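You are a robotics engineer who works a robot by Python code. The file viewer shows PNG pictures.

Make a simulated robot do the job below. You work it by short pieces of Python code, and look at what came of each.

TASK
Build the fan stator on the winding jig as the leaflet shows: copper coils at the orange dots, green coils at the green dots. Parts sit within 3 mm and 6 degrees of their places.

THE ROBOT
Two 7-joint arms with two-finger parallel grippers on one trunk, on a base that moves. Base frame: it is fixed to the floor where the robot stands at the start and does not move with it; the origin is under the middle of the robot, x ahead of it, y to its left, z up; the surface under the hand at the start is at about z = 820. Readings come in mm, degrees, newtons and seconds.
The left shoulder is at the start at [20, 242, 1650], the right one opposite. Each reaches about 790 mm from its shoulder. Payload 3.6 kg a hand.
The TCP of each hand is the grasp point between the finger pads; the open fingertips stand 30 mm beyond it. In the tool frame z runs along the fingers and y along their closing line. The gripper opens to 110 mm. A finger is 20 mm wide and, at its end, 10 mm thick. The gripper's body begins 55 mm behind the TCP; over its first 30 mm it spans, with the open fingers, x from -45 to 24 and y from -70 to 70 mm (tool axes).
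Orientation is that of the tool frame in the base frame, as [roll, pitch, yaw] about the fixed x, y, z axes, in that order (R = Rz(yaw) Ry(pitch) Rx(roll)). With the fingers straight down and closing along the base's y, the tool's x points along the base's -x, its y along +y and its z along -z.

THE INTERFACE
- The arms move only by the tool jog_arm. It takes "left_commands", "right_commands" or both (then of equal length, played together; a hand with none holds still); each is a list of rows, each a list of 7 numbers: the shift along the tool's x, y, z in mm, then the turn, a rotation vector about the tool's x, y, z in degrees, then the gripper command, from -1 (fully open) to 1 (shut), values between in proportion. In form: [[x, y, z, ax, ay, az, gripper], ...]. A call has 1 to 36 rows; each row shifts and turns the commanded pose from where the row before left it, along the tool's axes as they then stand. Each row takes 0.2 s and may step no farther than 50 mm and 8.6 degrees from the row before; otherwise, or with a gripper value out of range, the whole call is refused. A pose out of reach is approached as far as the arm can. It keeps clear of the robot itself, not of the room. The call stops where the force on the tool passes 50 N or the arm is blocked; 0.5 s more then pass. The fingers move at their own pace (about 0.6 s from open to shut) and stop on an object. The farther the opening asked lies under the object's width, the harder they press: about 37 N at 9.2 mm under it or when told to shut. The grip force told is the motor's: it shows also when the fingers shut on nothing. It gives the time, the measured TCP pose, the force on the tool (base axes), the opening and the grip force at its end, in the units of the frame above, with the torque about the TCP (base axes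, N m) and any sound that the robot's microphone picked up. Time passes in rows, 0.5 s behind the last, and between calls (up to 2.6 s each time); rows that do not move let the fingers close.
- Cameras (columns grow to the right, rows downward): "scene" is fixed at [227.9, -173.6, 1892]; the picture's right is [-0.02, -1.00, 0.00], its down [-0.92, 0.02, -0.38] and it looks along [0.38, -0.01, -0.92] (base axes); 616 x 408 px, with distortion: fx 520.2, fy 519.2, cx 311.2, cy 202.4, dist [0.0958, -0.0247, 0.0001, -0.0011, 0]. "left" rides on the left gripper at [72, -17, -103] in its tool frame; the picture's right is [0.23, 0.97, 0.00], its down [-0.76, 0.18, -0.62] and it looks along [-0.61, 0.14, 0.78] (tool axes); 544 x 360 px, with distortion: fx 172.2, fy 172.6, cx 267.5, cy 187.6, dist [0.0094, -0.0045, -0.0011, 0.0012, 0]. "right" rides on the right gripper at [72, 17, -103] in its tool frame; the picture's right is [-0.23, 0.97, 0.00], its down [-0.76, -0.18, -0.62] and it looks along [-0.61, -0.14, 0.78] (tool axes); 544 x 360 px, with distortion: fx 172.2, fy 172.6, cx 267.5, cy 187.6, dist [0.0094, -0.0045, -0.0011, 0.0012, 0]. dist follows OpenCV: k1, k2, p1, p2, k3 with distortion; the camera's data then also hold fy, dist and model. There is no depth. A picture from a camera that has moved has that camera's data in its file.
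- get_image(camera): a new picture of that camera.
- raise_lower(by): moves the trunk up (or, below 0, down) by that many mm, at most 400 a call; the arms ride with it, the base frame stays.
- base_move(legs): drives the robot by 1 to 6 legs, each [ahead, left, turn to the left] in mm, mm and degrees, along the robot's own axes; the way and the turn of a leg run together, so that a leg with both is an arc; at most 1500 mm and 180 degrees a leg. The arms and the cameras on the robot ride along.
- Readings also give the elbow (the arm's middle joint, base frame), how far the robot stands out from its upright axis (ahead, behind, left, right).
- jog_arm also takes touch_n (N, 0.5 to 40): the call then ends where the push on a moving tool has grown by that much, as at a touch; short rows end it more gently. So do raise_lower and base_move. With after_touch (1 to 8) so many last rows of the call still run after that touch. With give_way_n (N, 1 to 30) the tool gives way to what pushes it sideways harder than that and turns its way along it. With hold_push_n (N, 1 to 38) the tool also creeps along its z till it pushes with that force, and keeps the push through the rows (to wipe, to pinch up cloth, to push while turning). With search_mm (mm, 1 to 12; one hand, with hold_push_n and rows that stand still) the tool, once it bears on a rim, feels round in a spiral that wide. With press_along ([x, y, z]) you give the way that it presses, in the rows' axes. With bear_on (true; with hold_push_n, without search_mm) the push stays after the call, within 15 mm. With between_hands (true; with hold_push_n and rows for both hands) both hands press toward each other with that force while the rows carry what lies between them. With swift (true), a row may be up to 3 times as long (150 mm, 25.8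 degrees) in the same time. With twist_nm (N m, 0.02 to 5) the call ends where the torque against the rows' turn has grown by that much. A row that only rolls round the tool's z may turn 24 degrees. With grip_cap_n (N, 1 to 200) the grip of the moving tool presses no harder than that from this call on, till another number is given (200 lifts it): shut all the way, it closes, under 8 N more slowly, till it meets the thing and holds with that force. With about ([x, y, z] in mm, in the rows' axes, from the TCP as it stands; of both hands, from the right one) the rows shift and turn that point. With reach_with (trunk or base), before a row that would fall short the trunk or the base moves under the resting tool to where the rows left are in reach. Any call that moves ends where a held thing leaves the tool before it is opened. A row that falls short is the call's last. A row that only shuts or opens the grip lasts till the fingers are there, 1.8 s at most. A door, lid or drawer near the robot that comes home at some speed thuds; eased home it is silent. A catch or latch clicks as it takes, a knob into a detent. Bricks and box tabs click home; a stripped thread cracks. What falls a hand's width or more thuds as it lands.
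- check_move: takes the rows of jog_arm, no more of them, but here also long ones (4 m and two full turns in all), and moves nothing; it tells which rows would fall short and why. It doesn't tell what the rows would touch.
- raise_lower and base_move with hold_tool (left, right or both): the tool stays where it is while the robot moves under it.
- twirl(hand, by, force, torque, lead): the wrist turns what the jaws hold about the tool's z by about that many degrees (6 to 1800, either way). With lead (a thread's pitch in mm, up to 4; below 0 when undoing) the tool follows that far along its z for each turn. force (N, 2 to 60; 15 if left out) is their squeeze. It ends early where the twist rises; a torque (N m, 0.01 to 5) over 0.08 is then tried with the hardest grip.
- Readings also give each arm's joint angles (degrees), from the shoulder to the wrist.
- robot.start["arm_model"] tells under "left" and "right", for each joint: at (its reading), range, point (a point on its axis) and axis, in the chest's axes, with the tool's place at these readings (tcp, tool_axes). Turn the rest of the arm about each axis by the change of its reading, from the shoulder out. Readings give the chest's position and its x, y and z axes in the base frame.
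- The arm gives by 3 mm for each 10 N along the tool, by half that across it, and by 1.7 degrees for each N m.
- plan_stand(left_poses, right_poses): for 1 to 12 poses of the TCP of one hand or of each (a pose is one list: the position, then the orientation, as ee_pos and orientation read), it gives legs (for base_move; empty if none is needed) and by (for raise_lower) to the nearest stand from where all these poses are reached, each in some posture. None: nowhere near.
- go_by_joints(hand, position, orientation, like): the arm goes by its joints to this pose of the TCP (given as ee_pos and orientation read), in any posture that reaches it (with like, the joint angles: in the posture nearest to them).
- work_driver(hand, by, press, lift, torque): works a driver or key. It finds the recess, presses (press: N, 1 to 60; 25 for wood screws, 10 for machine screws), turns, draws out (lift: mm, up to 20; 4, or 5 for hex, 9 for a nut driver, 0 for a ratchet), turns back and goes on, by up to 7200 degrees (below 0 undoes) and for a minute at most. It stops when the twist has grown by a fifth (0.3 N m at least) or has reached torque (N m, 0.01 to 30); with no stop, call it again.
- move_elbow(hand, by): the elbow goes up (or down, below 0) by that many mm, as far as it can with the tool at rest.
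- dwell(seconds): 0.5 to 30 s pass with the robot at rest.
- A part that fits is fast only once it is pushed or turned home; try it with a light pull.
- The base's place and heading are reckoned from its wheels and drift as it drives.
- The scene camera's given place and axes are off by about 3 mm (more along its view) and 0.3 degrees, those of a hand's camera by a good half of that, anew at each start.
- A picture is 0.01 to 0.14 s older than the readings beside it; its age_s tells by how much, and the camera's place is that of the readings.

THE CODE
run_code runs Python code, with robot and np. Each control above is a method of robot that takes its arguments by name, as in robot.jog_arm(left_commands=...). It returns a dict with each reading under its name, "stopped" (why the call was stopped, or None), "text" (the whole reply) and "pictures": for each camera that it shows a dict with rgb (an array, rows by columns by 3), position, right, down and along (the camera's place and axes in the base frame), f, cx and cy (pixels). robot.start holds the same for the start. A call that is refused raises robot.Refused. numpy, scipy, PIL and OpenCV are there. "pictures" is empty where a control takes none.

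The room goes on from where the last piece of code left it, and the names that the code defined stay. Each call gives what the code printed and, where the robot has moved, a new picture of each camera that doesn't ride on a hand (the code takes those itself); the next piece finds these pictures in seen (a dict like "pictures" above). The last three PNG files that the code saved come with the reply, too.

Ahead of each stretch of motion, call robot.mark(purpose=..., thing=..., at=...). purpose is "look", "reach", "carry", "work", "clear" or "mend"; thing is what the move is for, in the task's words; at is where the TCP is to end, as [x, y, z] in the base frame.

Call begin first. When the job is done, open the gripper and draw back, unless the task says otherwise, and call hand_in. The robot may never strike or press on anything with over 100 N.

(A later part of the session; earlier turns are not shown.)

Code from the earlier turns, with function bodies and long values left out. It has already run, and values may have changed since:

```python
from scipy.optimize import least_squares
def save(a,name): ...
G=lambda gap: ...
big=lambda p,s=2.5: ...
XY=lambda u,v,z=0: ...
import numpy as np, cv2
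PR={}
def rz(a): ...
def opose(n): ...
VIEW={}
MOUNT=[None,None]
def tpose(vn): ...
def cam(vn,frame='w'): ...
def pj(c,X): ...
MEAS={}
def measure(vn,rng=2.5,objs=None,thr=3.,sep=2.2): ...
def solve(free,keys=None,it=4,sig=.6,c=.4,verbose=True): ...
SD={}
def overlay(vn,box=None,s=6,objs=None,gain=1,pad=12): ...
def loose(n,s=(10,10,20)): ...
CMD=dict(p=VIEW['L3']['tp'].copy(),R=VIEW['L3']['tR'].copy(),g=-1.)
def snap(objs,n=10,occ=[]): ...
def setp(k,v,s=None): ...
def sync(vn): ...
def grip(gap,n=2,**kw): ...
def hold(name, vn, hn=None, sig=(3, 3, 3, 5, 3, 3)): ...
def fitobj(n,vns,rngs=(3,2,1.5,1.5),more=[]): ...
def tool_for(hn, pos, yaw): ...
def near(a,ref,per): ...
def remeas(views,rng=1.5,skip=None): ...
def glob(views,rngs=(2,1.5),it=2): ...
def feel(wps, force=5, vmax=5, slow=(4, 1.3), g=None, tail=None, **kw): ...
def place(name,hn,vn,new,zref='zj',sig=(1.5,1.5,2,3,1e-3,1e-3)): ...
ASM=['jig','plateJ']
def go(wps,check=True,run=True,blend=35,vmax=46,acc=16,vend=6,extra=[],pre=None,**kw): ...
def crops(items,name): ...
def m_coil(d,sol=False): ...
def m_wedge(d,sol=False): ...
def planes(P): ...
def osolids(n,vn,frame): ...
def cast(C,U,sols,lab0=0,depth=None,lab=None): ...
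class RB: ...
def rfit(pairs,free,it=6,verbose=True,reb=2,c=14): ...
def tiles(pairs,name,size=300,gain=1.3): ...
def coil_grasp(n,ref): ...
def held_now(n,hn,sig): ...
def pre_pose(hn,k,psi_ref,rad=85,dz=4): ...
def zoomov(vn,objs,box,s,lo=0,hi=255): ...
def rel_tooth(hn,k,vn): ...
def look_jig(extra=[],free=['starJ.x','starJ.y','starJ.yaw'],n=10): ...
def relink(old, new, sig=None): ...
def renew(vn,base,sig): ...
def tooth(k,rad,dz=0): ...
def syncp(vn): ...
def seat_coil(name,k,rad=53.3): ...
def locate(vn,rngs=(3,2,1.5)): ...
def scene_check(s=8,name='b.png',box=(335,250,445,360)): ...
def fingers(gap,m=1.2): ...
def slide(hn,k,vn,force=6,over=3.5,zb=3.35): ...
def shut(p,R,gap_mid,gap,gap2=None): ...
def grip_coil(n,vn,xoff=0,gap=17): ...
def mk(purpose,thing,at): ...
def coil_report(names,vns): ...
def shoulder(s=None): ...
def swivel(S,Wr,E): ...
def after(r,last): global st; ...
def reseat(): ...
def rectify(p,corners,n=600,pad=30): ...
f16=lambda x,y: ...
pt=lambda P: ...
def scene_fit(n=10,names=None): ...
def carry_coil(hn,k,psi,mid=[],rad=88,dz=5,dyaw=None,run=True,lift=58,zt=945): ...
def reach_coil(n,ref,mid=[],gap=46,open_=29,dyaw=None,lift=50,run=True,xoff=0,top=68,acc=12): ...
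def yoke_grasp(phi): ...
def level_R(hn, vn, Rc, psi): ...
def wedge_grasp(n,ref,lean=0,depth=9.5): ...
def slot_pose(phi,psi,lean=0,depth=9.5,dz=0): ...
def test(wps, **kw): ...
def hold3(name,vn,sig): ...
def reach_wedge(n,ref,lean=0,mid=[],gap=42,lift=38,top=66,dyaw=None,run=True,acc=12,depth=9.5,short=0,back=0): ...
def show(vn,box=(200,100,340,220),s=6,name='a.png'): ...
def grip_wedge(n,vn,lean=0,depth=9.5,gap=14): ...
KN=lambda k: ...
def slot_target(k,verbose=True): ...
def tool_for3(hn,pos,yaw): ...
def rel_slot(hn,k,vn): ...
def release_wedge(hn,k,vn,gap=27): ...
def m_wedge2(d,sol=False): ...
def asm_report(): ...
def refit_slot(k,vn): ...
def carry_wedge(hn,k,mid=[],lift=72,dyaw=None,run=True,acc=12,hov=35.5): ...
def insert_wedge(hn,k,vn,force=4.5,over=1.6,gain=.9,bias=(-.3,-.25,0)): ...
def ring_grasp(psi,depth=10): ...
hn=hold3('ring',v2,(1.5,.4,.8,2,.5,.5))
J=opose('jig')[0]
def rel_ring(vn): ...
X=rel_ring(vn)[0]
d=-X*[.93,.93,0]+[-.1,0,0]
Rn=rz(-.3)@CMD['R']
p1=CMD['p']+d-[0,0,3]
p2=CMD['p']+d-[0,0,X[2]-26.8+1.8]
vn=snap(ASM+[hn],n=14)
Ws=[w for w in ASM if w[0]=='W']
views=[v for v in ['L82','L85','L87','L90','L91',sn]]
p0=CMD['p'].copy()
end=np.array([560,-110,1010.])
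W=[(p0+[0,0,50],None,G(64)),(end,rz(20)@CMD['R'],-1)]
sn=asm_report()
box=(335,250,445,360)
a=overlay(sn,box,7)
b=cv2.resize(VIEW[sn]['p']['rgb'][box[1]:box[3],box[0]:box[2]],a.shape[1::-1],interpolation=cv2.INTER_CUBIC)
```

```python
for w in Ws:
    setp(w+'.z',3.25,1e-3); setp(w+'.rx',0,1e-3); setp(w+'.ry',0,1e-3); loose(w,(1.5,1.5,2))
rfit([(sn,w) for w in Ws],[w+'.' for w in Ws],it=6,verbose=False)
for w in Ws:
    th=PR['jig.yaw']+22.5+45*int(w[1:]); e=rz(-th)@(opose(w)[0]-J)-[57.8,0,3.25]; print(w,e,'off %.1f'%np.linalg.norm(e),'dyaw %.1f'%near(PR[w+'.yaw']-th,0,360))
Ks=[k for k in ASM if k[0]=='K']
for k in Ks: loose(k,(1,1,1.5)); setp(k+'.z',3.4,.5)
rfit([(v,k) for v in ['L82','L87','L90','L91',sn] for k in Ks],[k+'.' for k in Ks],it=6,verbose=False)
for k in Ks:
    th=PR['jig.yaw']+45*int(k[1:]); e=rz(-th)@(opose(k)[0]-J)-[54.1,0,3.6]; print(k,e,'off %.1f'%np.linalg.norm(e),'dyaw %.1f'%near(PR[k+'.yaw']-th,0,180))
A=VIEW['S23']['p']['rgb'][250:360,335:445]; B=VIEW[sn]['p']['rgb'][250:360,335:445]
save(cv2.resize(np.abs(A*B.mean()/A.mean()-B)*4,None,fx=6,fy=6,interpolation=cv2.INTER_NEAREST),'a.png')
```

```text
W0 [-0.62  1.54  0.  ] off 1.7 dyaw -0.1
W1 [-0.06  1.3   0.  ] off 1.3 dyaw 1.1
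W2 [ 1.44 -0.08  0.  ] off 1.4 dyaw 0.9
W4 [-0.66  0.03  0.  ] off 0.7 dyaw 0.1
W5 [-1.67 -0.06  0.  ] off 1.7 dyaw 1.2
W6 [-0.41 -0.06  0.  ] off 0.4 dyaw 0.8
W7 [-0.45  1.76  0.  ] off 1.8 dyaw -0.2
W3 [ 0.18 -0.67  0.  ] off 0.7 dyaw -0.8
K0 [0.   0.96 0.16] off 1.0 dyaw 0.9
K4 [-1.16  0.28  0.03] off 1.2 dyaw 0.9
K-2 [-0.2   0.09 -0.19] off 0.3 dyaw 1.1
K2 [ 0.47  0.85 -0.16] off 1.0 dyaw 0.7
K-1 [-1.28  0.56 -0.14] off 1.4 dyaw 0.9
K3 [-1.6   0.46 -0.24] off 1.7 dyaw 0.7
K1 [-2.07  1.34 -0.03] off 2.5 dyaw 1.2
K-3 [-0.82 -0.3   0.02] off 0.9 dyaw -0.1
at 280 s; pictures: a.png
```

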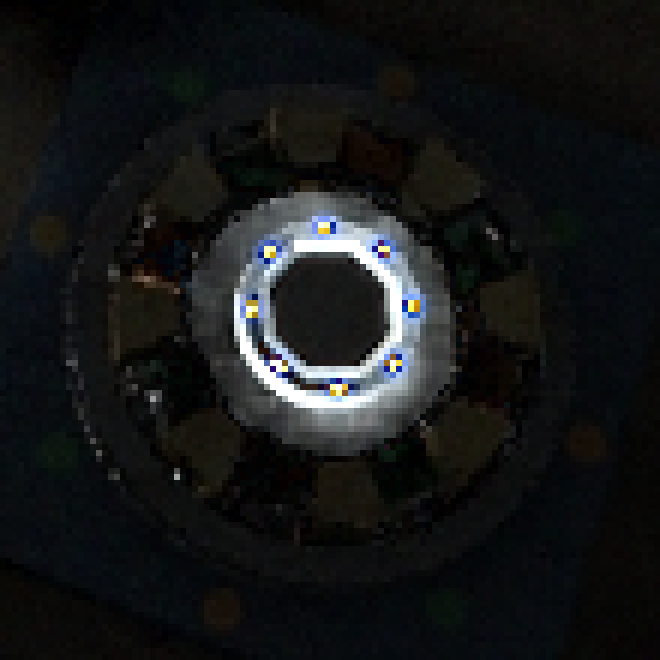

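```python
import linecache
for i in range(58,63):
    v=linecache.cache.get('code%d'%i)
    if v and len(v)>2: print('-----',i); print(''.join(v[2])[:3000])
# where the top view lies in space, and its size in each picture
cs=np.array([(967,824),(1175,890),(1083,1032),(886,965)])/5.5+[340,75]-.5+.5/5.5
print(cs)
```

```text
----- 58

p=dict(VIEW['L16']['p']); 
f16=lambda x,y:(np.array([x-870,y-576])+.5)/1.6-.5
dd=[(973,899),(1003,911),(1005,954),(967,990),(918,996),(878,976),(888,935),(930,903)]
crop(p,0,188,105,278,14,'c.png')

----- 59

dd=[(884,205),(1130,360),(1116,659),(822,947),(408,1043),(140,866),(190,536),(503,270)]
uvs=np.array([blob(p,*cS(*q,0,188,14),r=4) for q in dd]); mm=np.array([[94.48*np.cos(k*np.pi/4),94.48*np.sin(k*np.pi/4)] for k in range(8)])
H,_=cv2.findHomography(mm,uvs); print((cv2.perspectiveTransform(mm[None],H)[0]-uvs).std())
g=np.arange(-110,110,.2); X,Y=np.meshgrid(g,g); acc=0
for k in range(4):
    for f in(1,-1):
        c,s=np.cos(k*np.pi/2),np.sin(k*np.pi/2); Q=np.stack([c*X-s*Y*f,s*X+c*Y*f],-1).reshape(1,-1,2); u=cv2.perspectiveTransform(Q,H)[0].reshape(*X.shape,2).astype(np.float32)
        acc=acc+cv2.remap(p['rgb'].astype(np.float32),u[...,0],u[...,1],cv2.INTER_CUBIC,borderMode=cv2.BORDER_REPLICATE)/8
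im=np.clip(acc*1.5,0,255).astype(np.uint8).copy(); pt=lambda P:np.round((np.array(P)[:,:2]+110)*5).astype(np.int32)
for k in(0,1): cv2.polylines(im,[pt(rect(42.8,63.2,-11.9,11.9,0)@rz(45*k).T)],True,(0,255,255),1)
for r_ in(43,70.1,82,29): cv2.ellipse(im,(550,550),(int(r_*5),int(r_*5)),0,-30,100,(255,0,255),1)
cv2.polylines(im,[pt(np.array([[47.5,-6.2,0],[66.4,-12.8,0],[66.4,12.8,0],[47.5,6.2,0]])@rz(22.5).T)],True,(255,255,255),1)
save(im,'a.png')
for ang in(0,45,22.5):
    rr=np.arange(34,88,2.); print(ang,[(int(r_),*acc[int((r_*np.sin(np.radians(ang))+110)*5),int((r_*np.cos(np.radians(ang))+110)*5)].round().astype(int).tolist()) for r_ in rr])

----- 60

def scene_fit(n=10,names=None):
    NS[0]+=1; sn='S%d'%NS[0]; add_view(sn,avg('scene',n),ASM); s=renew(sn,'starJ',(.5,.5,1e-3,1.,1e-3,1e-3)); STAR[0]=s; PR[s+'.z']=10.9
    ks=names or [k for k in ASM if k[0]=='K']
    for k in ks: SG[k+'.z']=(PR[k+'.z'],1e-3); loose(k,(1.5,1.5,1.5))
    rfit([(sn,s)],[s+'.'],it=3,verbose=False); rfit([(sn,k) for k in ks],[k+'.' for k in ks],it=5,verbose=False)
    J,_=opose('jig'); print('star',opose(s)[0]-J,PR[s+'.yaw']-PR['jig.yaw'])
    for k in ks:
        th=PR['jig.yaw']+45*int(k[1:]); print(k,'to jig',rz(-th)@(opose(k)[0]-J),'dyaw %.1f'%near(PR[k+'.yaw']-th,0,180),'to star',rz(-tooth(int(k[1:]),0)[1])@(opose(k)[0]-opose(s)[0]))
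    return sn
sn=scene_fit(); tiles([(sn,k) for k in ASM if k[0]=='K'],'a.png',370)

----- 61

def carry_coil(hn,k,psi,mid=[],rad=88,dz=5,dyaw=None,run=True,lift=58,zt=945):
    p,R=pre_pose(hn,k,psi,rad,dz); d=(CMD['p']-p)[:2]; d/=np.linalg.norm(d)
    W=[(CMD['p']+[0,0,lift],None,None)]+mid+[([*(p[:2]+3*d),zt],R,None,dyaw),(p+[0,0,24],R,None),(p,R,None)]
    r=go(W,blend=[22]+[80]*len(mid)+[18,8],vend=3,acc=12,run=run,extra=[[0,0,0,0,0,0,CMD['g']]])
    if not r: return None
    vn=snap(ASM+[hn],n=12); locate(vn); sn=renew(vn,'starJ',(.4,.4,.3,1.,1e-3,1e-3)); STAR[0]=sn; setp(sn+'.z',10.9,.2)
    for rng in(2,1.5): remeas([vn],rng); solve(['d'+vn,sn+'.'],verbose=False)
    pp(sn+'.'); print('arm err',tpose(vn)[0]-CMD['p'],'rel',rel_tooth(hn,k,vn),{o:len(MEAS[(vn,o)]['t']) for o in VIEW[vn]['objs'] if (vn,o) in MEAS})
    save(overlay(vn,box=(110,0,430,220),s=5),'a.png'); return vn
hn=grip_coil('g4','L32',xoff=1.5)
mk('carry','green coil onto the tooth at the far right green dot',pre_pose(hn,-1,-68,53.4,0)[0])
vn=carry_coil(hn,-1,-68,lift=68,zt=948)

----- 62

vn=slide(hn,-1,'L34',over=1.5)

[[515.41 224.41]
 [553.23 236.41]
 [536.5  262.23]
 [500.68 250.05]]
at 280 s; pictures: none, as the robot has not moved
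```

```python
c0=cam(sn); print(c0.keys())
def unpj(c,uv):
    s=least_squares(lambda x:pj(c,np.array([[x[0],x[1],900.]]))[0].ravel()[:2]-uv if isinstance(pj(c,np.array([[x[0],x[1],900.]])),tuple) else pj(c,np.array([[x[0],x[1],900.]])).ravel()[:2]-uv,[500,-500]); return np.r_[s.x,900]
PJ=lambda c,X:(lambda o:o[0] if isinstance(o,tuple) else o)(pj(c,np.atleast_2d(X)))
def onleaf(uv):
    f=lambda x:XY(710+(x[1]-825)*150/260,x[0],x[1])
    s=least_squares(lambda x:PJ(c0,np.array(f(x))).ravel()[:2]-uv,[-300,900]); return np.array(f(s.x))
C3=np.array([onleaf(q) for q in cs]); print(C3,[np.linalg.norm(C3[i]-C3[i-1]) for i in range(4)])
cand=[]
for v in VIEW:
    if VIEW[v]['kind']!='left': continue
    p,R=tpose(v); Cc=p+R@MOUNT[0]; al=R@np.array([-.61,.14,.78])
    if ((C3-Cc)@al/np.linalg.norm(C3-Cc,axis=1)).min()<.4: continue
    uv=PJ(cam(v),C3)[:,:2]
    if uv.min()<2 or uv[:,0].max()>542 or uv[:,1].max()>358: continue
    cand.append((v,uv,cv2.contourArea(uv.astype(np.float32))**.5))
ims=[]
for v,uv,a in cand:
    im=np.clip(rectify(VIEW[v]['p'],uv,n=140,pad=20),0,255).astype(np.uint8).copy(); cv2.putText(im,'%s %d'%(v,a),(2,12),0,.45,(255,0,255),1); ims.append(im)
ims+=[ims[0]*0]*(-len(ims)%8); save(np.vstack([np.hstack(ims[i:i+8]) for i in range(0,len(ims),8)]),'a.png')
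```

```text
dict_keys(['position', 'right', 'down', 'along', 'f', 'cx', 'cy', 'fy', 'dist', 'model', 'age_s', 'rgb', 'sd', 'M'])
[[ 577.55 -593.1   912.64]
 [ 550.09 -660.46  913.34]
 [ 516.22 -646.7   849.97]
 [ 544.16 -579.44  850.1 ]] [np.float64(72.20121820319973), np.float64(72.74888989685677), np.float64(73.15802021993518), np.float64(72.84019700784485)]
at 280 s; pictures: a.png
```

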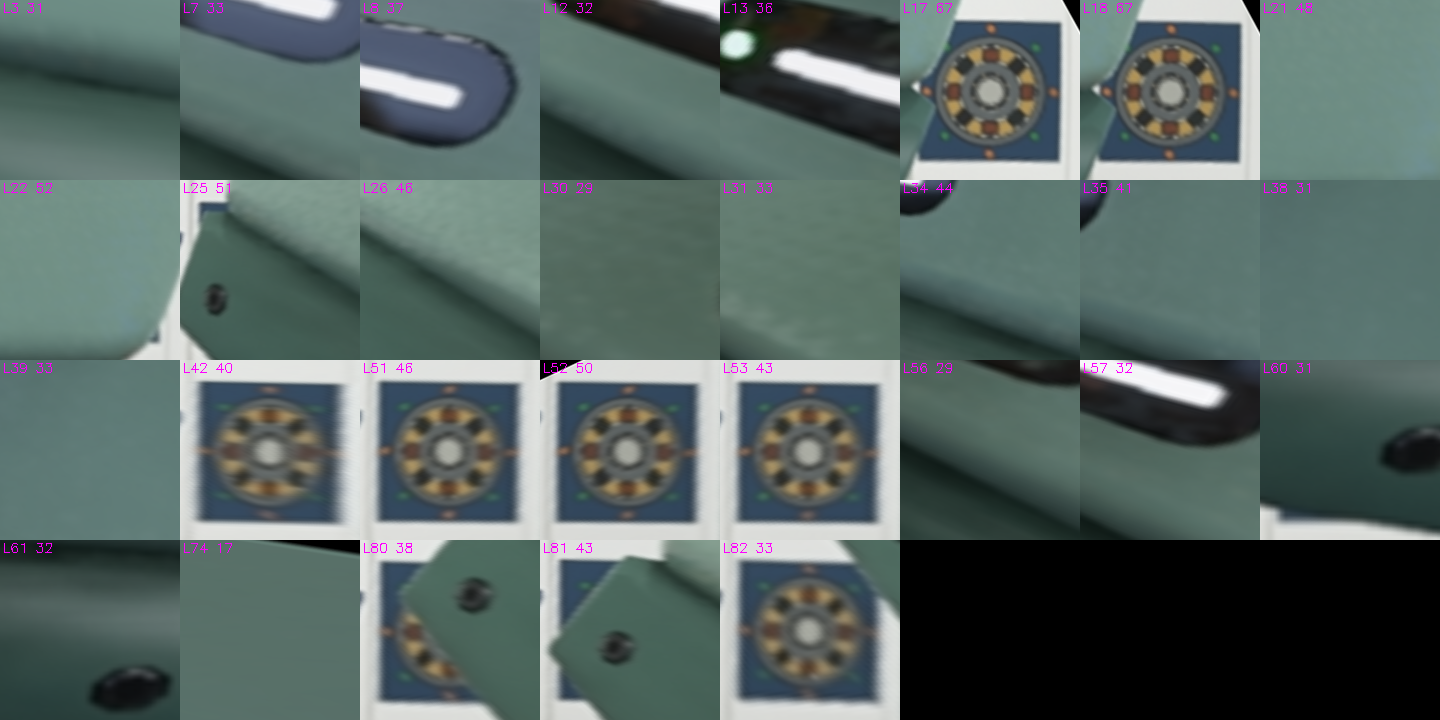

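```python
from scipy.ndimage import gaussian_filter
def leaf_fit(v,maskf=None,ss=3):
    p=VIEW[v]['p']; c=cam(v); a=104.39; sq=np.array([[-a,a],[a,a],[a,-a],[-a,-a]])
    uv=PJ(c,C3)[:,:2]; x0,y0=np.maximum(np.floor(uv.min(0))-3,0).astype(int); x1,y1=np.minimum(np.ceil(uv.max(0))+4,p['rgb'].shape[1::-1]).astype(int)
    gx,gy=np.meshgrid((np.arange(x0*ss,x1*ss)+.5)/ss-.5,(np.arange(y0*ss,y1*ss)+.5)/ss-.5)
    K=np.array([[c['f'],0,c['cx']],[0,c['fy'],c['cy']],[0,0,1]]); und=lambda q:cv2.undistortPoints(q.reshape(-1,1,2).astype(np.float64),K,np.array(c['dist'],float))
    H=cv2.getPerspectiveTransform(und(uv).astype(np.float32)[:,0],np.float32(sq)); Q0=cv2.perspectiveTransform(und(np.stack([gx,gy],-1)),H).reshape(*gx.shape,2)
    dn=lambda A:A.reshape(A.shape[0]//ss,ss,A.shape[1]//ss,ss).mean((1,3))
    qx,qy=dn(Q0[...,0]),dn(Q0[...,1]); M=(np.maximum(abs(qx),abs(qy))<111)
    if maskf: M&=maskf(qx,qy)
    Y=p['rgb'][y0:y1,x0:x1][M]; sg=lambda d:np.clip(.5+d/1.6,0,1)
    def basis(x):
        X,Yy=Q0[...,0]/100,Q0[...,1]/100; w=1+x[6]*X/100+x[7]*Yy/100
        u=(Q0[...,0]+x[0]+x[2]*X+x[3]*Yy)/w; t=(Q0[...,1]+x[1]+x[4]*X+x[5]*Yy)/w
        S=lambda z:1+x[9]*z/2670
        r=np.hypot(u,t); an=np.arctan2(t,u); k=np.round(an/(np.pi/4)); da=an-k*np.pi/4; s,l=r*np.cos(da),abs(r*np.sin(da)); db=np.pi/8-abs(da); s2,l2=r*np.cos(db),r*np.sin(db); ev=k%2==0
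        L=[]; 
        def put(m):
            for i in range(len(L)): L[i]=L[i]*(1-m)
            L.append(m)
        put(np.ones_like(r)); put(sg(a-np.maximum(abs(u),abs(t)))); d=sg(x[12]-np.hypot(s-94.48,l)); put(d*ev); put(d*~ev)
        put(sg(83.3*S(3)-r)); put(sg(81.7*S(26.7)-r)); put(sg(70.06*S(26.7)-r)); put(np.maximum(sg(43*S(26.7)-r),sg(4.73-l)*sg(68.8*S(26.7)-s)))
        sc,lc=s/S(33.5),l/S(33.5); put(sg(10.2-abs(sc-x[10]))*sg(11.87-lc)); m=sg(x[13]-abs(sc-x[10]))*sg(11.2-lc); put(m*ev); put(m*~ev)
        sw,lw=s2/S(44.7)-x[11],l2/S(44.7); put(sg(9.44-abs(sw))*sg((9.53+.348*sw-lw)*.94))
        put(sg(28.9*S(45)-r)); put(sg(1.7-l)*sg(1.7-abs(s-26.3*S(45)))); put(sg(21.7*S(40)-s)); put(sg(18*S(42)-s))
        return np.stack([dn(gaussian_filter(A,x[8]*ss))[M] for A in L],1)
    def res(x):
        B=basis(x); co=np.linalg.solve(B.T@B+.02*np.eye(B.shape[1]),B.T@Y+.02*90); return (B@co-Y).ravel()
    x=np.r_[np.zeros(8),.8,0,54,57.8,5.5,8.6]
    o=least_squares(lambda z:res(z-10),x+10,diff_step=8e-3,loss='soft_l1',f_scale=6,max_nfev=25); x=o.x-10
    print(v,'blur %.2f persp %.2f%% coil %.2f wedge %.2f dot %.1f wind %.1f rms %.1f'%(*x[8:],o.fun.std()),x[:8].round(1)); return x
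OUT={}
for v,mf in [('L16',None),('L17',lambda x,y:x>-62),('L18',lambda x,y:x>-62),('L51',None),('L52',None),('L53',None),(sn,None)]:
    try: OUT[v]=leaf_fit(v,mf)
    except Exception as e: print(v,repr(e))
```

```text
L16 blur 0.70 persp -1.48% coil 54.92 wedge 57.31 dot 6.6 wind 9.5 rms 5.9 [-0.7  1.8 -1.3 -1.   1.1 -0.2 -0.4  0.1]
L17 blur 0.71 persp -1.93% coil 55.40 wedge 57.93 dot 6.9 wind 9.4 rms 7.9 [-0.1  2.3 -0.9 -0.8  1.2 -0.  -0.4  0.2]
L18 blur 0.73 persp -1.48% coil 55.00 wedge 57.24 dot 6.8 wind 9.5 rms 8.6 [-0.3  3.2 -0.8 -1.   1.3 -0.  -0.5  0.2]
L51 blur 0.73 persp -0.38% coil 54.78 wedge 56.03 dot 6.8 wind 9.1 rms 4.0 [ 1.8  3.3 -0.5 -1.   1.3  0.1 -0.4 -0. ]
L52 blur 0.74 persp -0.76% coil 54.94 wedge 56.60 dot 6.6 wind 8.9 rms 4.1 [ 3.5  4.1 -0.3 -1.   1.2  0.2 -0.5 -0.1]
L53 blur 0.72 persp -0.50% coil 54.91 wedge 56.30 dot 7.0 wind 8.8 rms 3.9 [ 2.2  4.2 -0.3 -0.9  1.4  0.2 -0.5 -0.1]
S24 blur -3.65 persp -1.41% coil 54.75 wedge 57.61 dot 6.3 wind 9.1 rms 8.7 [ 0.2  1.2 -0.4 -0.3  2.2  0.  -0.5  0.2]
at 280 s; pictures: none, as the robot has not moved
```

```python
def leaf_map(v,x,U,T):
    # picture sampled at jig coordinates U,T
    p=VIEW[v]['p']; c=cam(v); a=104.39; sq=np.array([[-a,a],[a,a],[a,-a],[-a,-a]]); uv=PJ(c,C3)[:,:2]
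    K=np.array([[c['f'],0,c['cx']],[0,c['fy'],c['cy']],[0,0,1]]); D=np.array(c['dist'],float)
    H=cv2.getPerspectiveTransform(cv2.undistortPoints(uv.reshape(-1,1,2),K,D).astype(np.float32)[:,0],np.float32(sq))
    H2=np.array([[1+x[2]/100,x[3]/100,x[0]],[x[4]/100,1+x[5]/100,x[1]],[x[6]/1e4,x[7]/1e4,1]])
    q=cv2.perspectiveTransform(np.stack([U,T],-1).reshape(-1,1,2),np.linalg.inv(H2@H))[:,0]
    w=cv2.projectPoints(np.c_[q,np.ones(len(q))],np.zeros(3),np.zeros(3),K,D)[0].reshape(*U.shape,2).astype(np.float32)
    return cv2.remap(p['rgb'].astype(np.float32),w[...,0],w[...,1],cv2.INTER_CUBIC,borderMode=cv2.BORDER_REPLICATE)
g=np.arange(-112,112,.3); U,T=np.meshgrid(g,-g)
A=leaf_map('L16',OUT['L16'],U,T); B=(leaf_map('L17',OUT['L17'],U,T)+leaf_map('L18',OUT['L18'],U,T))/2
save(np.hstack([A,B])*1.5,'a.png')
# step 8 picture
cs8=np.array([(525,672),(735,770),(650,922),(443,858)])/5.5+[340,75]-.5+.5/5.5; C8=np.array([onleaf(q) for q in cs8]); ims=[]
for v in VIEW:
    if VIEW[v]['kind']!='left': continue
    p,R=tpose(v); Cc=p+R@MOUNT[0]; al=R@np.array([-.61,.14,.78])
    if ((C8-Cc)@al/np.linalg.norm(C8-Cc,axis=1)).min()<.3: continue
    uv=PJ(cam(v),C8)[:,:2]; m=uv.mean(0)
    if not(0<m[0]<544 and 0<m[1]<360): continue
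    im=np.clip(rectify(VIEW[v]['p'],uv,n=140,pad=10),0,255).astype(np.uint8).copy()
    if im[60:100,60:100].std()<22: continue
    cv2.putText(im,'%s %d'%(v,cv2.contourArea(uv.astype(np.float32))**.5),(2,12),0,.45,(255,0,255),1); ims.append(im)
ims+=[ims[0]*0]*(-len(ims)%9); save(np.vstack([np.hstack(ims[i:i+9]) for i in range(0,len(ims),9)]),'b.png')
```

```text
at 280 s; pictures: a.png, b.png
```

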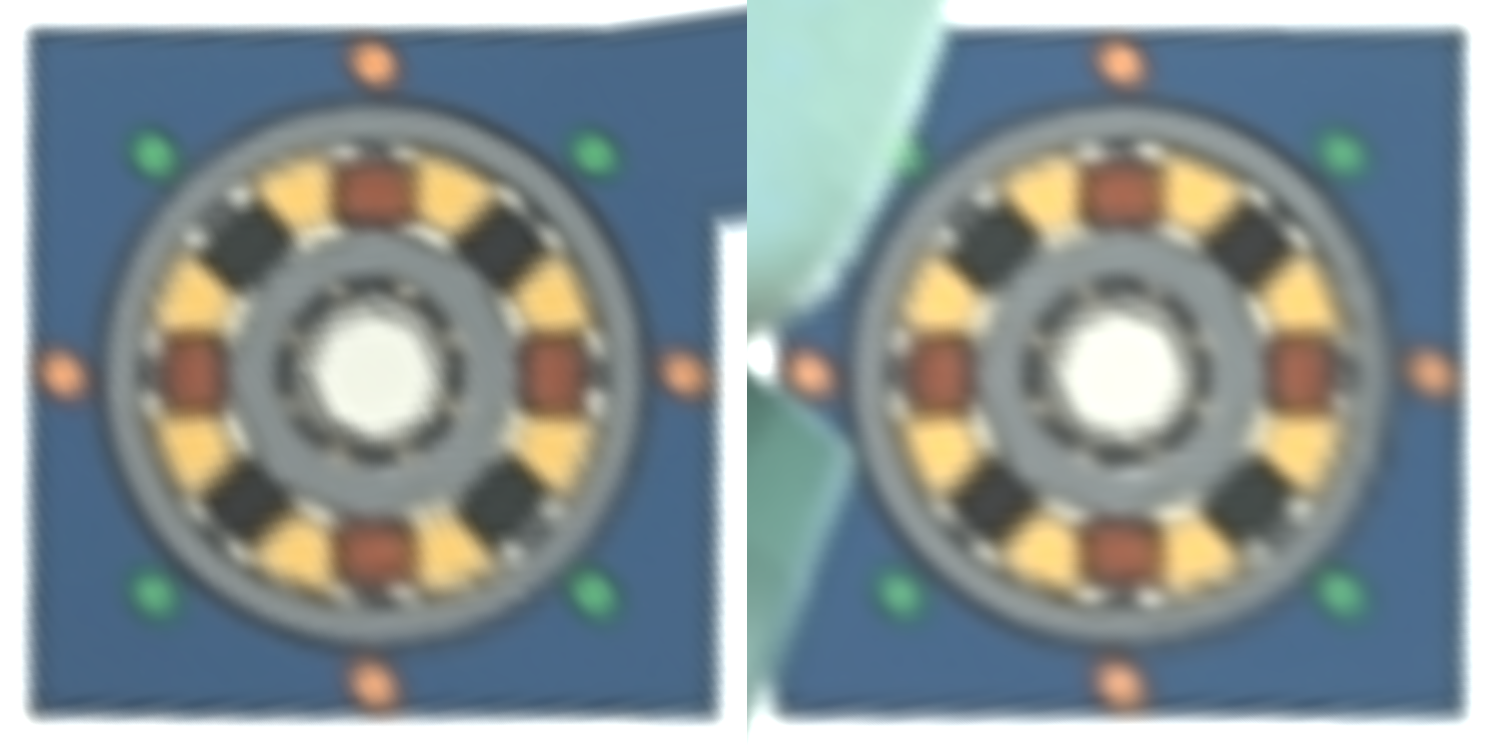

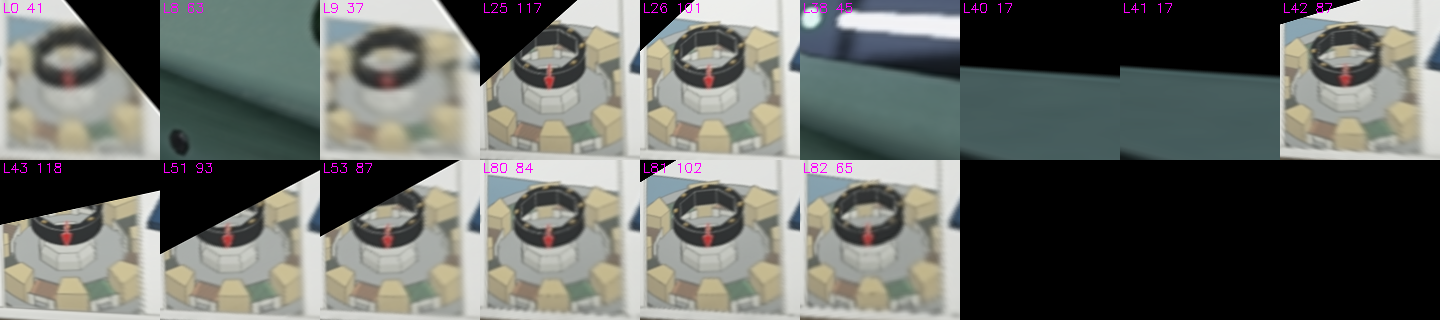

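```python
e1=(C8[1]-C8[0]+C8[2]-C8[3]); e1/=np.linalg.norm(e1); e2=(C8[0]-C8[3]+C8[1]-C8[2]); e2-=e1*(e1@e2); e2/=np.linalg.norm(e2); O8=C8.mean(0); print(e1,e2,[np.linalg.norm(C8[i]-C8[i-1]) for i in range(4)])
gg=np.arange(-45,45,.1); U8,T8=np.meshgrid(gg,-gg)
def rect8(v):
    X=O8+U8[...,None]*e1+T8[...,None]*e2; w=PJ(cam(v),X.reshape(-1,3))[:,:2].reshape(*U8.shape,2).astype(np.float32)
    return cv2.remap(VIEW[v]['p']['rgb'].astype(np.float32),w[...,0],w[...,1],cv2.INTER_LANCZOS4)
R8={v:rect8(v) for v in ['L25','L26','L81','L43','L80']}
st8=lambda a:(a-40)*255/190
save(np.hstack([st8(R8['L25']),st8(R8['L26'])]),'a.png'); save(np.hstack([st8(R8['L81']),st8(R8['L43'])]),'b.png')
```

```text
[-0.41 -0.91 -0.05] [ 0.44 -0.24  0.86] [np.float64(95.18282803750544), np.float64(84.18889965909436), np.float64(79.90896363504537), np.float64(81.31231870084747)]
at 280 s; pictures: a.png, b.png
```

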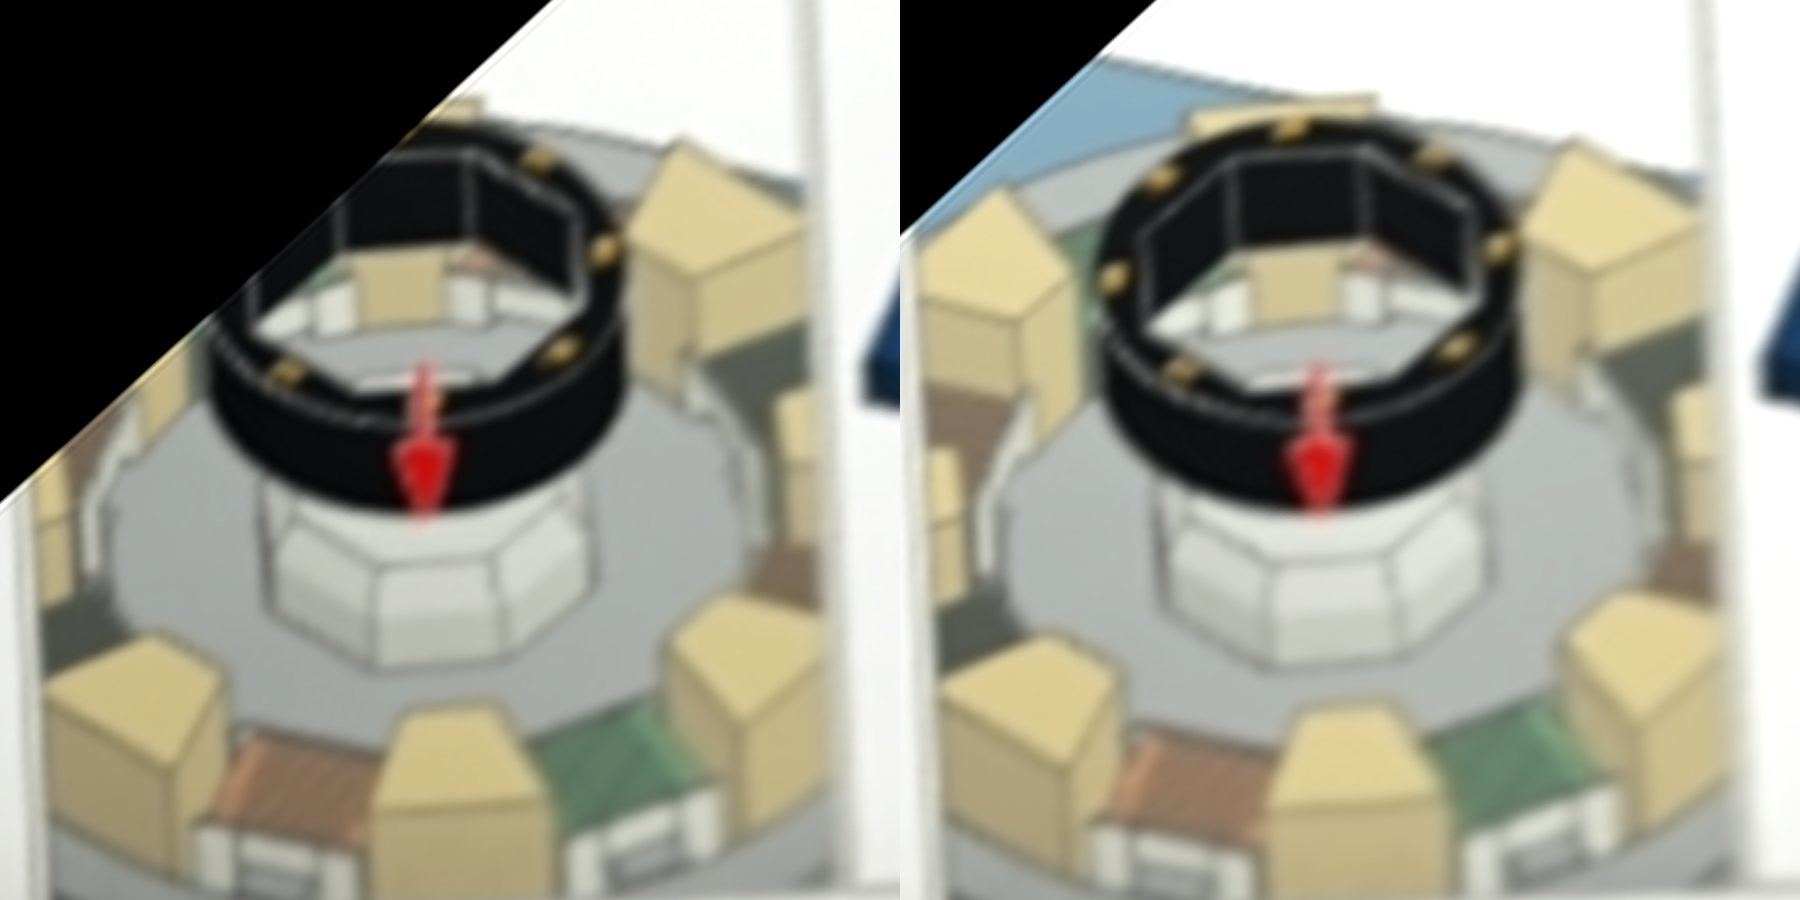

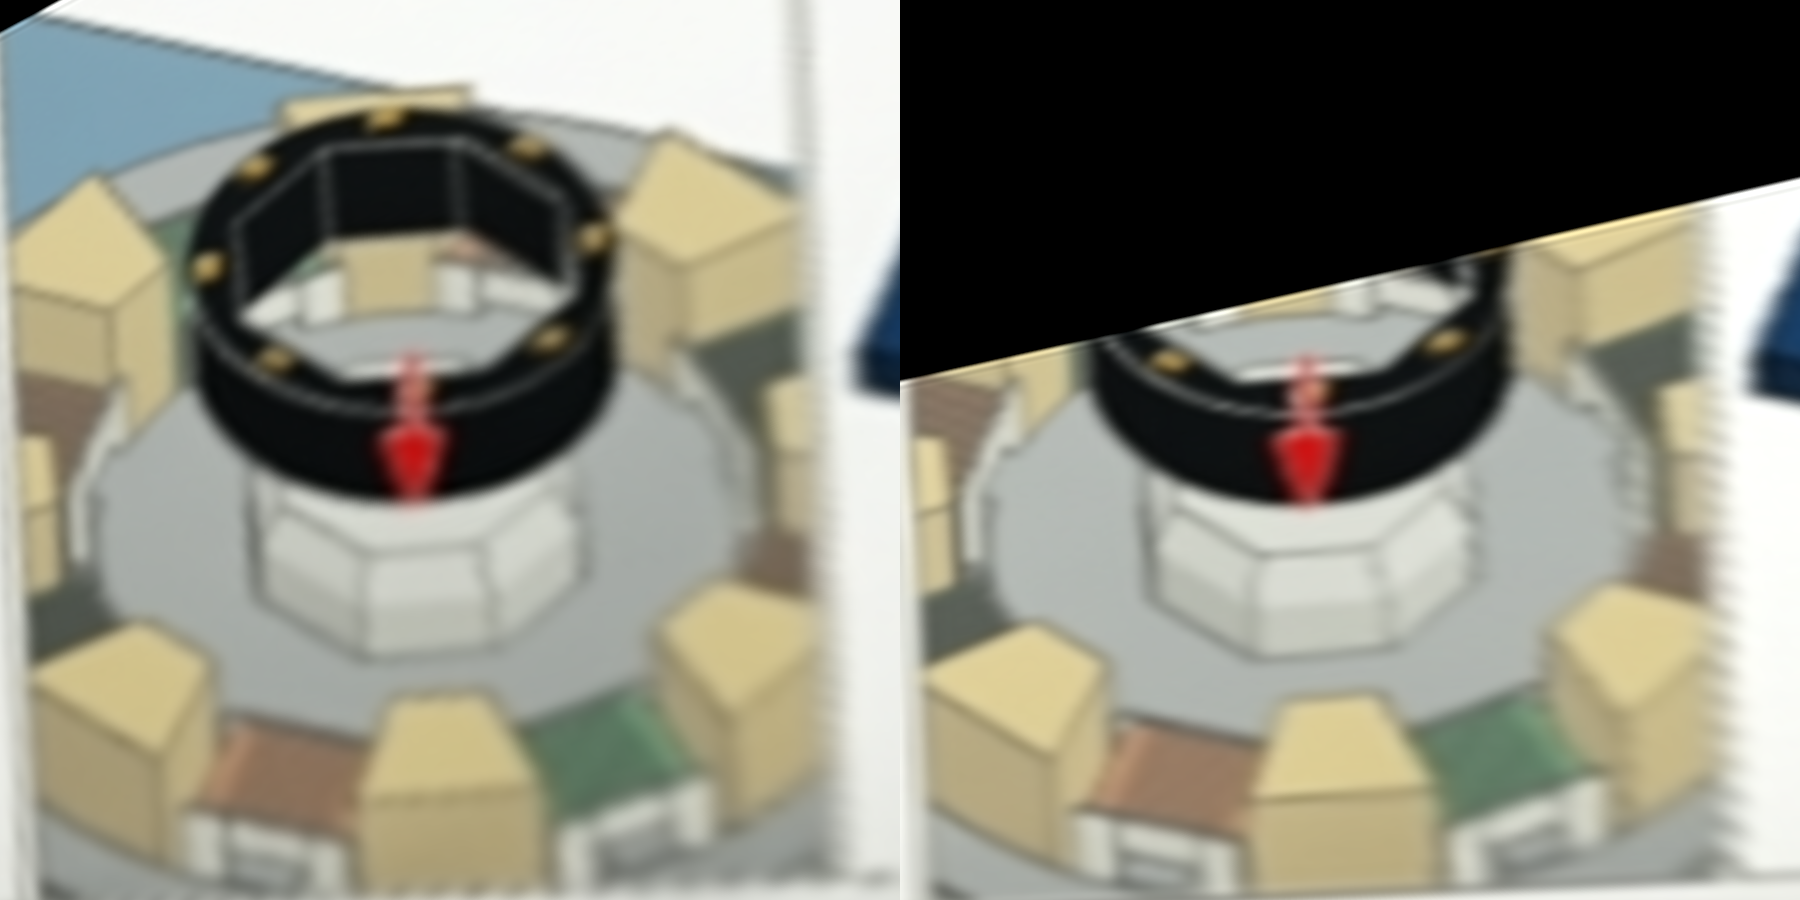

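```python
pol=lambda r,a,z,l=0:rz(a)@[r,l,0]+[0,0,z]
def pts8(x):
    rw,zr,l,a,b=x[:5]; P=[]
    for an,q in[(90,(385,118)),(135,(255,165)),(180,(207,266)),(225,(275,358)),(315,(549,338)),(0,(593,237)),(45,(527,146))]: P.append((pol(26.27,an,zr+.3),q))
    for an,q in[(112.5,(324,150)),(67.5,(456,141)),(22.5,(561,203)),(157.5,(236,224))]: P.append((pol(22.15/.9239,an,zr),q))
    for an,q in[(247.5,(369,658)),(292.5,(500,649)),(202.5,(260,596)),(337.5,(588,574))]: P.append((pol(22./.9239,an,26.8),q))
    for an,io,sd,q in[(-90,0,-1,(390,698)),(-90,0,1,(487,692)),(-90,1,-1,(357,800)),(-90,1,1,(535,788)),(-135,0,-1,(143,622)),(-135,0,1,(213,665)),(-135,1,1,(158,753)),(-135,1,-1,(30,678)),(-45,0,-1,(657,630)),(-45,0,1,(720,580)),(-45,1,-1,(731,708)),(45,0,1,(613,220)),(45,0,-1,(683,263)),(45,1,1,(670,129)),(135,0,-1,(168,262)),(135,0,1,(108,308)),(135,1,-1,(95,175)),(90,1,1,(282,101)),(90,1,-1,(468,87))]:
        P.append((pol(rw+(io-.5)*l,an,44.7,sd*(b if io else a)),q))
    return np.array([p for p,q in P]),np.array([q for p,q in P],float)
def cam8(x,X): 
    X=np.atleast_2d(X); w=1+X@x[13:16]*1e-4; return (X@x[5:11].reshape(2,3).T+x[11:13])/w[:,None]
x0=np.r_[58,80,18.9,6.2,12.8,7.4,0,0,0,-4.5,-5.5,400,700,0,0,0]
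o=least_squares(lambda x:np.r_[(cam8(x,pts8(x)[0])-pts8(x)[1]).ravel(),x[15]*5,(x[2]-18.88)*5],x0); x8=o.x; print(x8.round(2),o.fun.std())
gray=lambda a:a.mean(2)
def shift_to(v):
    a=cv2.GaussianBlur(gray(R8['L81']),(0,0),2); b=cv2.GaussianBlur(gray(R8[v]),(0,0),2); m=(cv2.erode((b>12).astype(np.uint8)|((np.arange(900)[:,None]>420)).astype(np.uint8),np.ones((31,31)))); m[:,800:]=0; m[:,:40]=0; m[870:]=0
    W=np.array([[1,0,12 if v!='L43' else -3],[0,1,10 if v!='L43' else 0]],np.float32); W=cv2.findTransformECC(a,b,W,cv2.MOTION_AFFINE,(3,100,1e-6),m,1)[1]
    return cv2.warpAffine(R8[v],W,(900,900),flags=cv2.INTER_LINEAR|cv2.WARP_INVERSE_MAP)
AL={'L81':R8['L81'],'L26':shift_to('L26'),'L80':shift_to('L80')}; I8=(AL['L81']+AL['L26'])/2
def draw8(rc,zc=33.8,s=2):
    im=cv2.resize(np.clip(st8(I8),0,255).astype(np.uint8),None,fx=s,fy=s,interpolation=cv2.INTER_CUBIC)
    def dots(X,col):
        for q in cam8(x8,X): cv2.circle(im,tuple(np.round((q+.5)*s-.5).astype(int).tolist()),2,col,-1)
    for an in np.arange(22.5,360,45):
        for r_ in(rc-10.2,rc+10.2): dots(np.array([pol(r_,an,zc,l) for l in np.linspace(-11.87,11.87,7)]),(255,0,255))
    dots(np.array([pol(43,a,26.8) for a in range(0,360,5)]),(0,0,255)); dots(np.array([pol(70.06,a,26.7) for a in range(0,360,3)]),(0,0,255)); dots(pts8(x8)[0],(255,0,0)); return im
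save(draw8(54.1)[400:1800,:1700],'a.png')
```

```text
[ 58.43  79.83  18.34   6.38  12.15   7.29  -0.57  -0.33  -0.61  -5.18  -5.34 427.67 682.71  -0.98  -0.51   0.15] 2.5064874965968684
at 280 s; pictures: a.png
```

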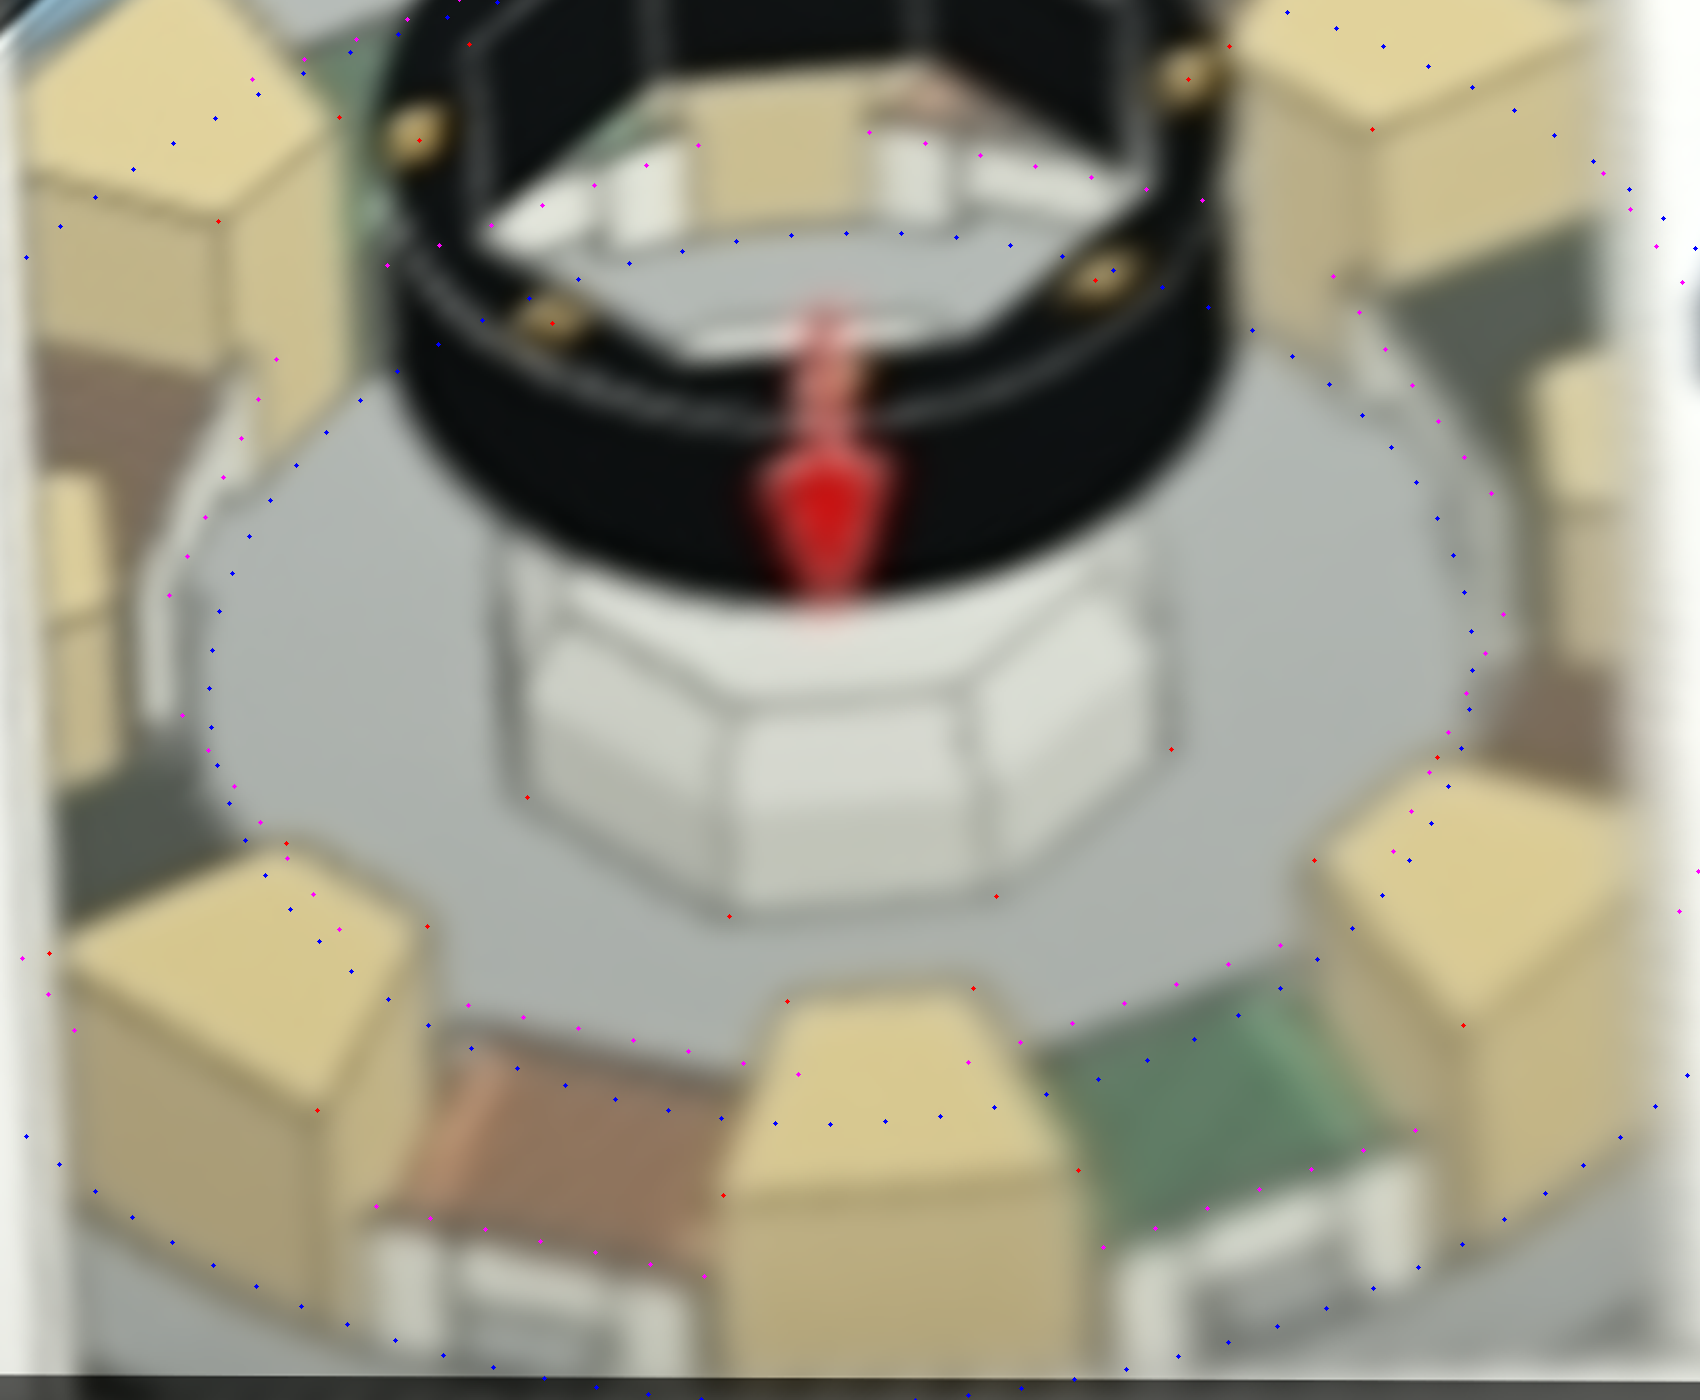

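```python
from scipy.optimize import minimize_scalar
def samp(v,X):
    w=PJ(cam(v),X.reshape(-1,3))[:,:2].astype(np.float32).reshape(*X.shape[:-1],2); return cv2.remap(VIEW[v]['p']['rgb'].astype(np.float32),w[...,0],w[...,1],cv2.INTER_CUBIC)
th=PR['jig.yaw']+45; rr=np.arange(34,72,.1); ll=np.arange(-18,18,.1); RR,LL=np.meshgrid(rr,ll); ims=[]
for v in ['L56','L64','L65','L80','L81','L82','L90',sn]:
    X=J+np.stack([RR,LL,0*RR+33.2],-1)@rz(th).T; I=samp(v,X); pr=I[130:240].min(2).mean(0); out=[]
    for c_ in(42.8,61.6):
        m=abs(rr-c_)<2; i=np.argmax(pr*m); w=pr[i-12:i+13]-pr[i-12:i+13].min(); out.append((w**2*rr[i-12:i+13]).sum()/(w**2).sum())
    Cc=cam(v)['position'] if VIEW[v]['kind']=='scene' else tpose(v)[0]+tpose(v)[1]@MOUNT[0]; dd=rz(-th)@(Cc-J)-[52,0,33.2]
    print(v,np.round(out,2),'centre %.2f'%np.mean(out),'view slope r,l',(dd[:2]/dd[2]).round(2))
    im=np.clip(I*1.3,0,255).astype(np.uint8).copy(); cv2.line(im,(0,180),(379,180),(255,0,255),1)
    for l_ in(-11.87+1.38,11.87+1.38): cv2.line(im,(0,int((l_+18)*10)),(379,int((l_+18)*10)),(0,255,255),1)
    cv2.putText(im,v,(2,14),0,.5,(255,0,255),1); ims.append(im)
save(np.vstack([np.hstack(ims[:4]),np.hstack(ims[4:])]),'a.png')
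# drawn radius: red minus green along copper directions against green directions
r_=np.arange(34,75,.2); l_=np.arange(-5,5.1,.5); Rr,Ll=np.meshgrid(r_,l_)
for v in OUT:
    prof=lambda an,r0=Rr:leaf_map(v,OUT[v],r0*np.cos(an)-Ll*np.sin(an),r0*np.sin(an)+Ll*np.cos(an)).mean(0); res_=[]
    for k in range(4):
        if v in('L17','L18') and k in(0,2): continue
        P=prof(k*np.pi/2); d=P[:,0]-P[:,1]; d=np.clip(d-.35*d.max(),0,None); Pd=prof(k*np.pi/2,Rr+40); e=Pd[:,0]-Pd[:,2]; e=e-e[60:].min(); e=np.clip(e-.4*e[50:150].max(),0,None)*(abs(r_+40-94.5)<10)
        res_.append(((d*r_).sum()/d.sum(),(e*(r_+40)).sum()/e.sum()))
    m=np.mean(res_,0); print(v,'coil %.2f dot %.2f -> %.2f'%(*m,m[0]/m[1]*PR['jig:R']))
```

```text
L56 [42.48 61.61] centre 52.04 view slope r,l [0.07 0.3 ]
L64 [42.31 61.51] centre 51.91 view slope r,l [0.26 0.26]
L65 [42.37 61.5 ] centre 51.94 view slope r,l [0.32 0.34]
L80 [42.1  61.25] centre 51.67 view slope r,l [ 0.19 -0.06]
L81 [42.44 61.67] centre 52.06 view slope r,l [ 0.22 -0.05]
L82 [42.42 61.74] centre 52.08 view slope r,l [ 0.13 -0.03]
L90 [42.44 61.5 ] centre 51.97 view slope r,l [-0.2  -0.48]
S24 [42.81 62.  ] centre 52.40 view slope r,l [-0.18  0.22]
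L16 coil 54.00 dot 93.33 -> 54.67
L17 coil 54.00 dot 93.42 -> 54.61
L18 coil 53.81 dot 93.40 -> 54.43
L51 coil 54.59 dot 93.53 -> 55.14
L52 coil 54.57 dot 93.45 -> 55.17
L53 coil 54.49 dot 93.89 -> 54.83
S24 coil 54.27 dot 94.59 -> 54.20
at 280 s; pictures: a.png
```

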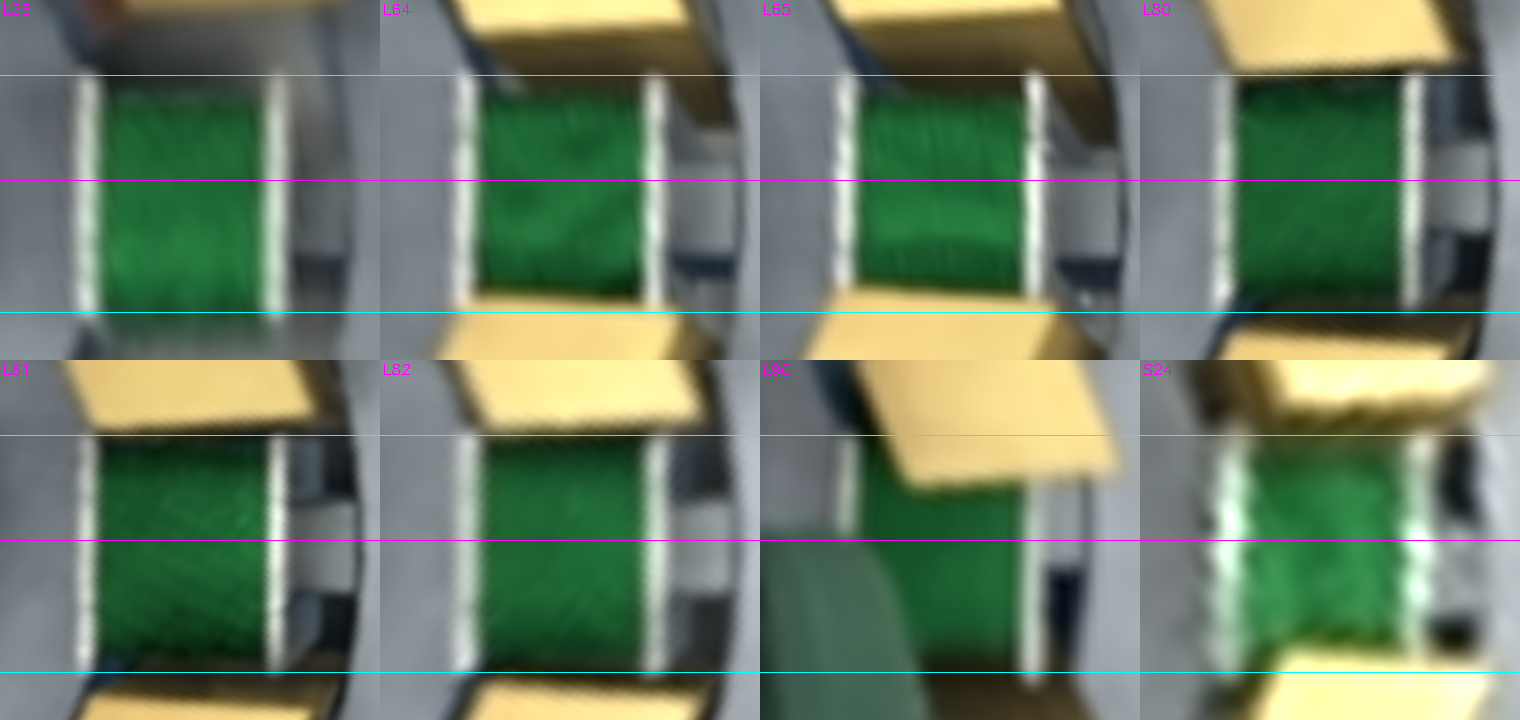

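```python
v='L88'; gp=VIEW[v]['gap']; im=np.clip(255*(big(VIEW[v]['p'],7)/255).clip(0,1)**.7,0,255).astype(np.uint8).copy(); ct=cam(v,'t')
for sgn in(-1,1):
    for dy,col in((0,(255,255,0)),(10,(255,0,255))):
        for x_ in(-10,10):
            X=np.array([[x_,sgn*(gp/2+dy),-30+h] for h in np.arange(0,31,3.)])
            for i,q in enumerate(PJ(ct,X)[:,:2]): cv2.circle(im,tuple(np.round((q+.5)*7-.5).astype(int).tolist()),3 if i in(0,6) else 2,col,-1)
save(im[120*7:230*7,165*7:370*7],'a.png')
```

```text
at 280 s; pictures: a.png
```

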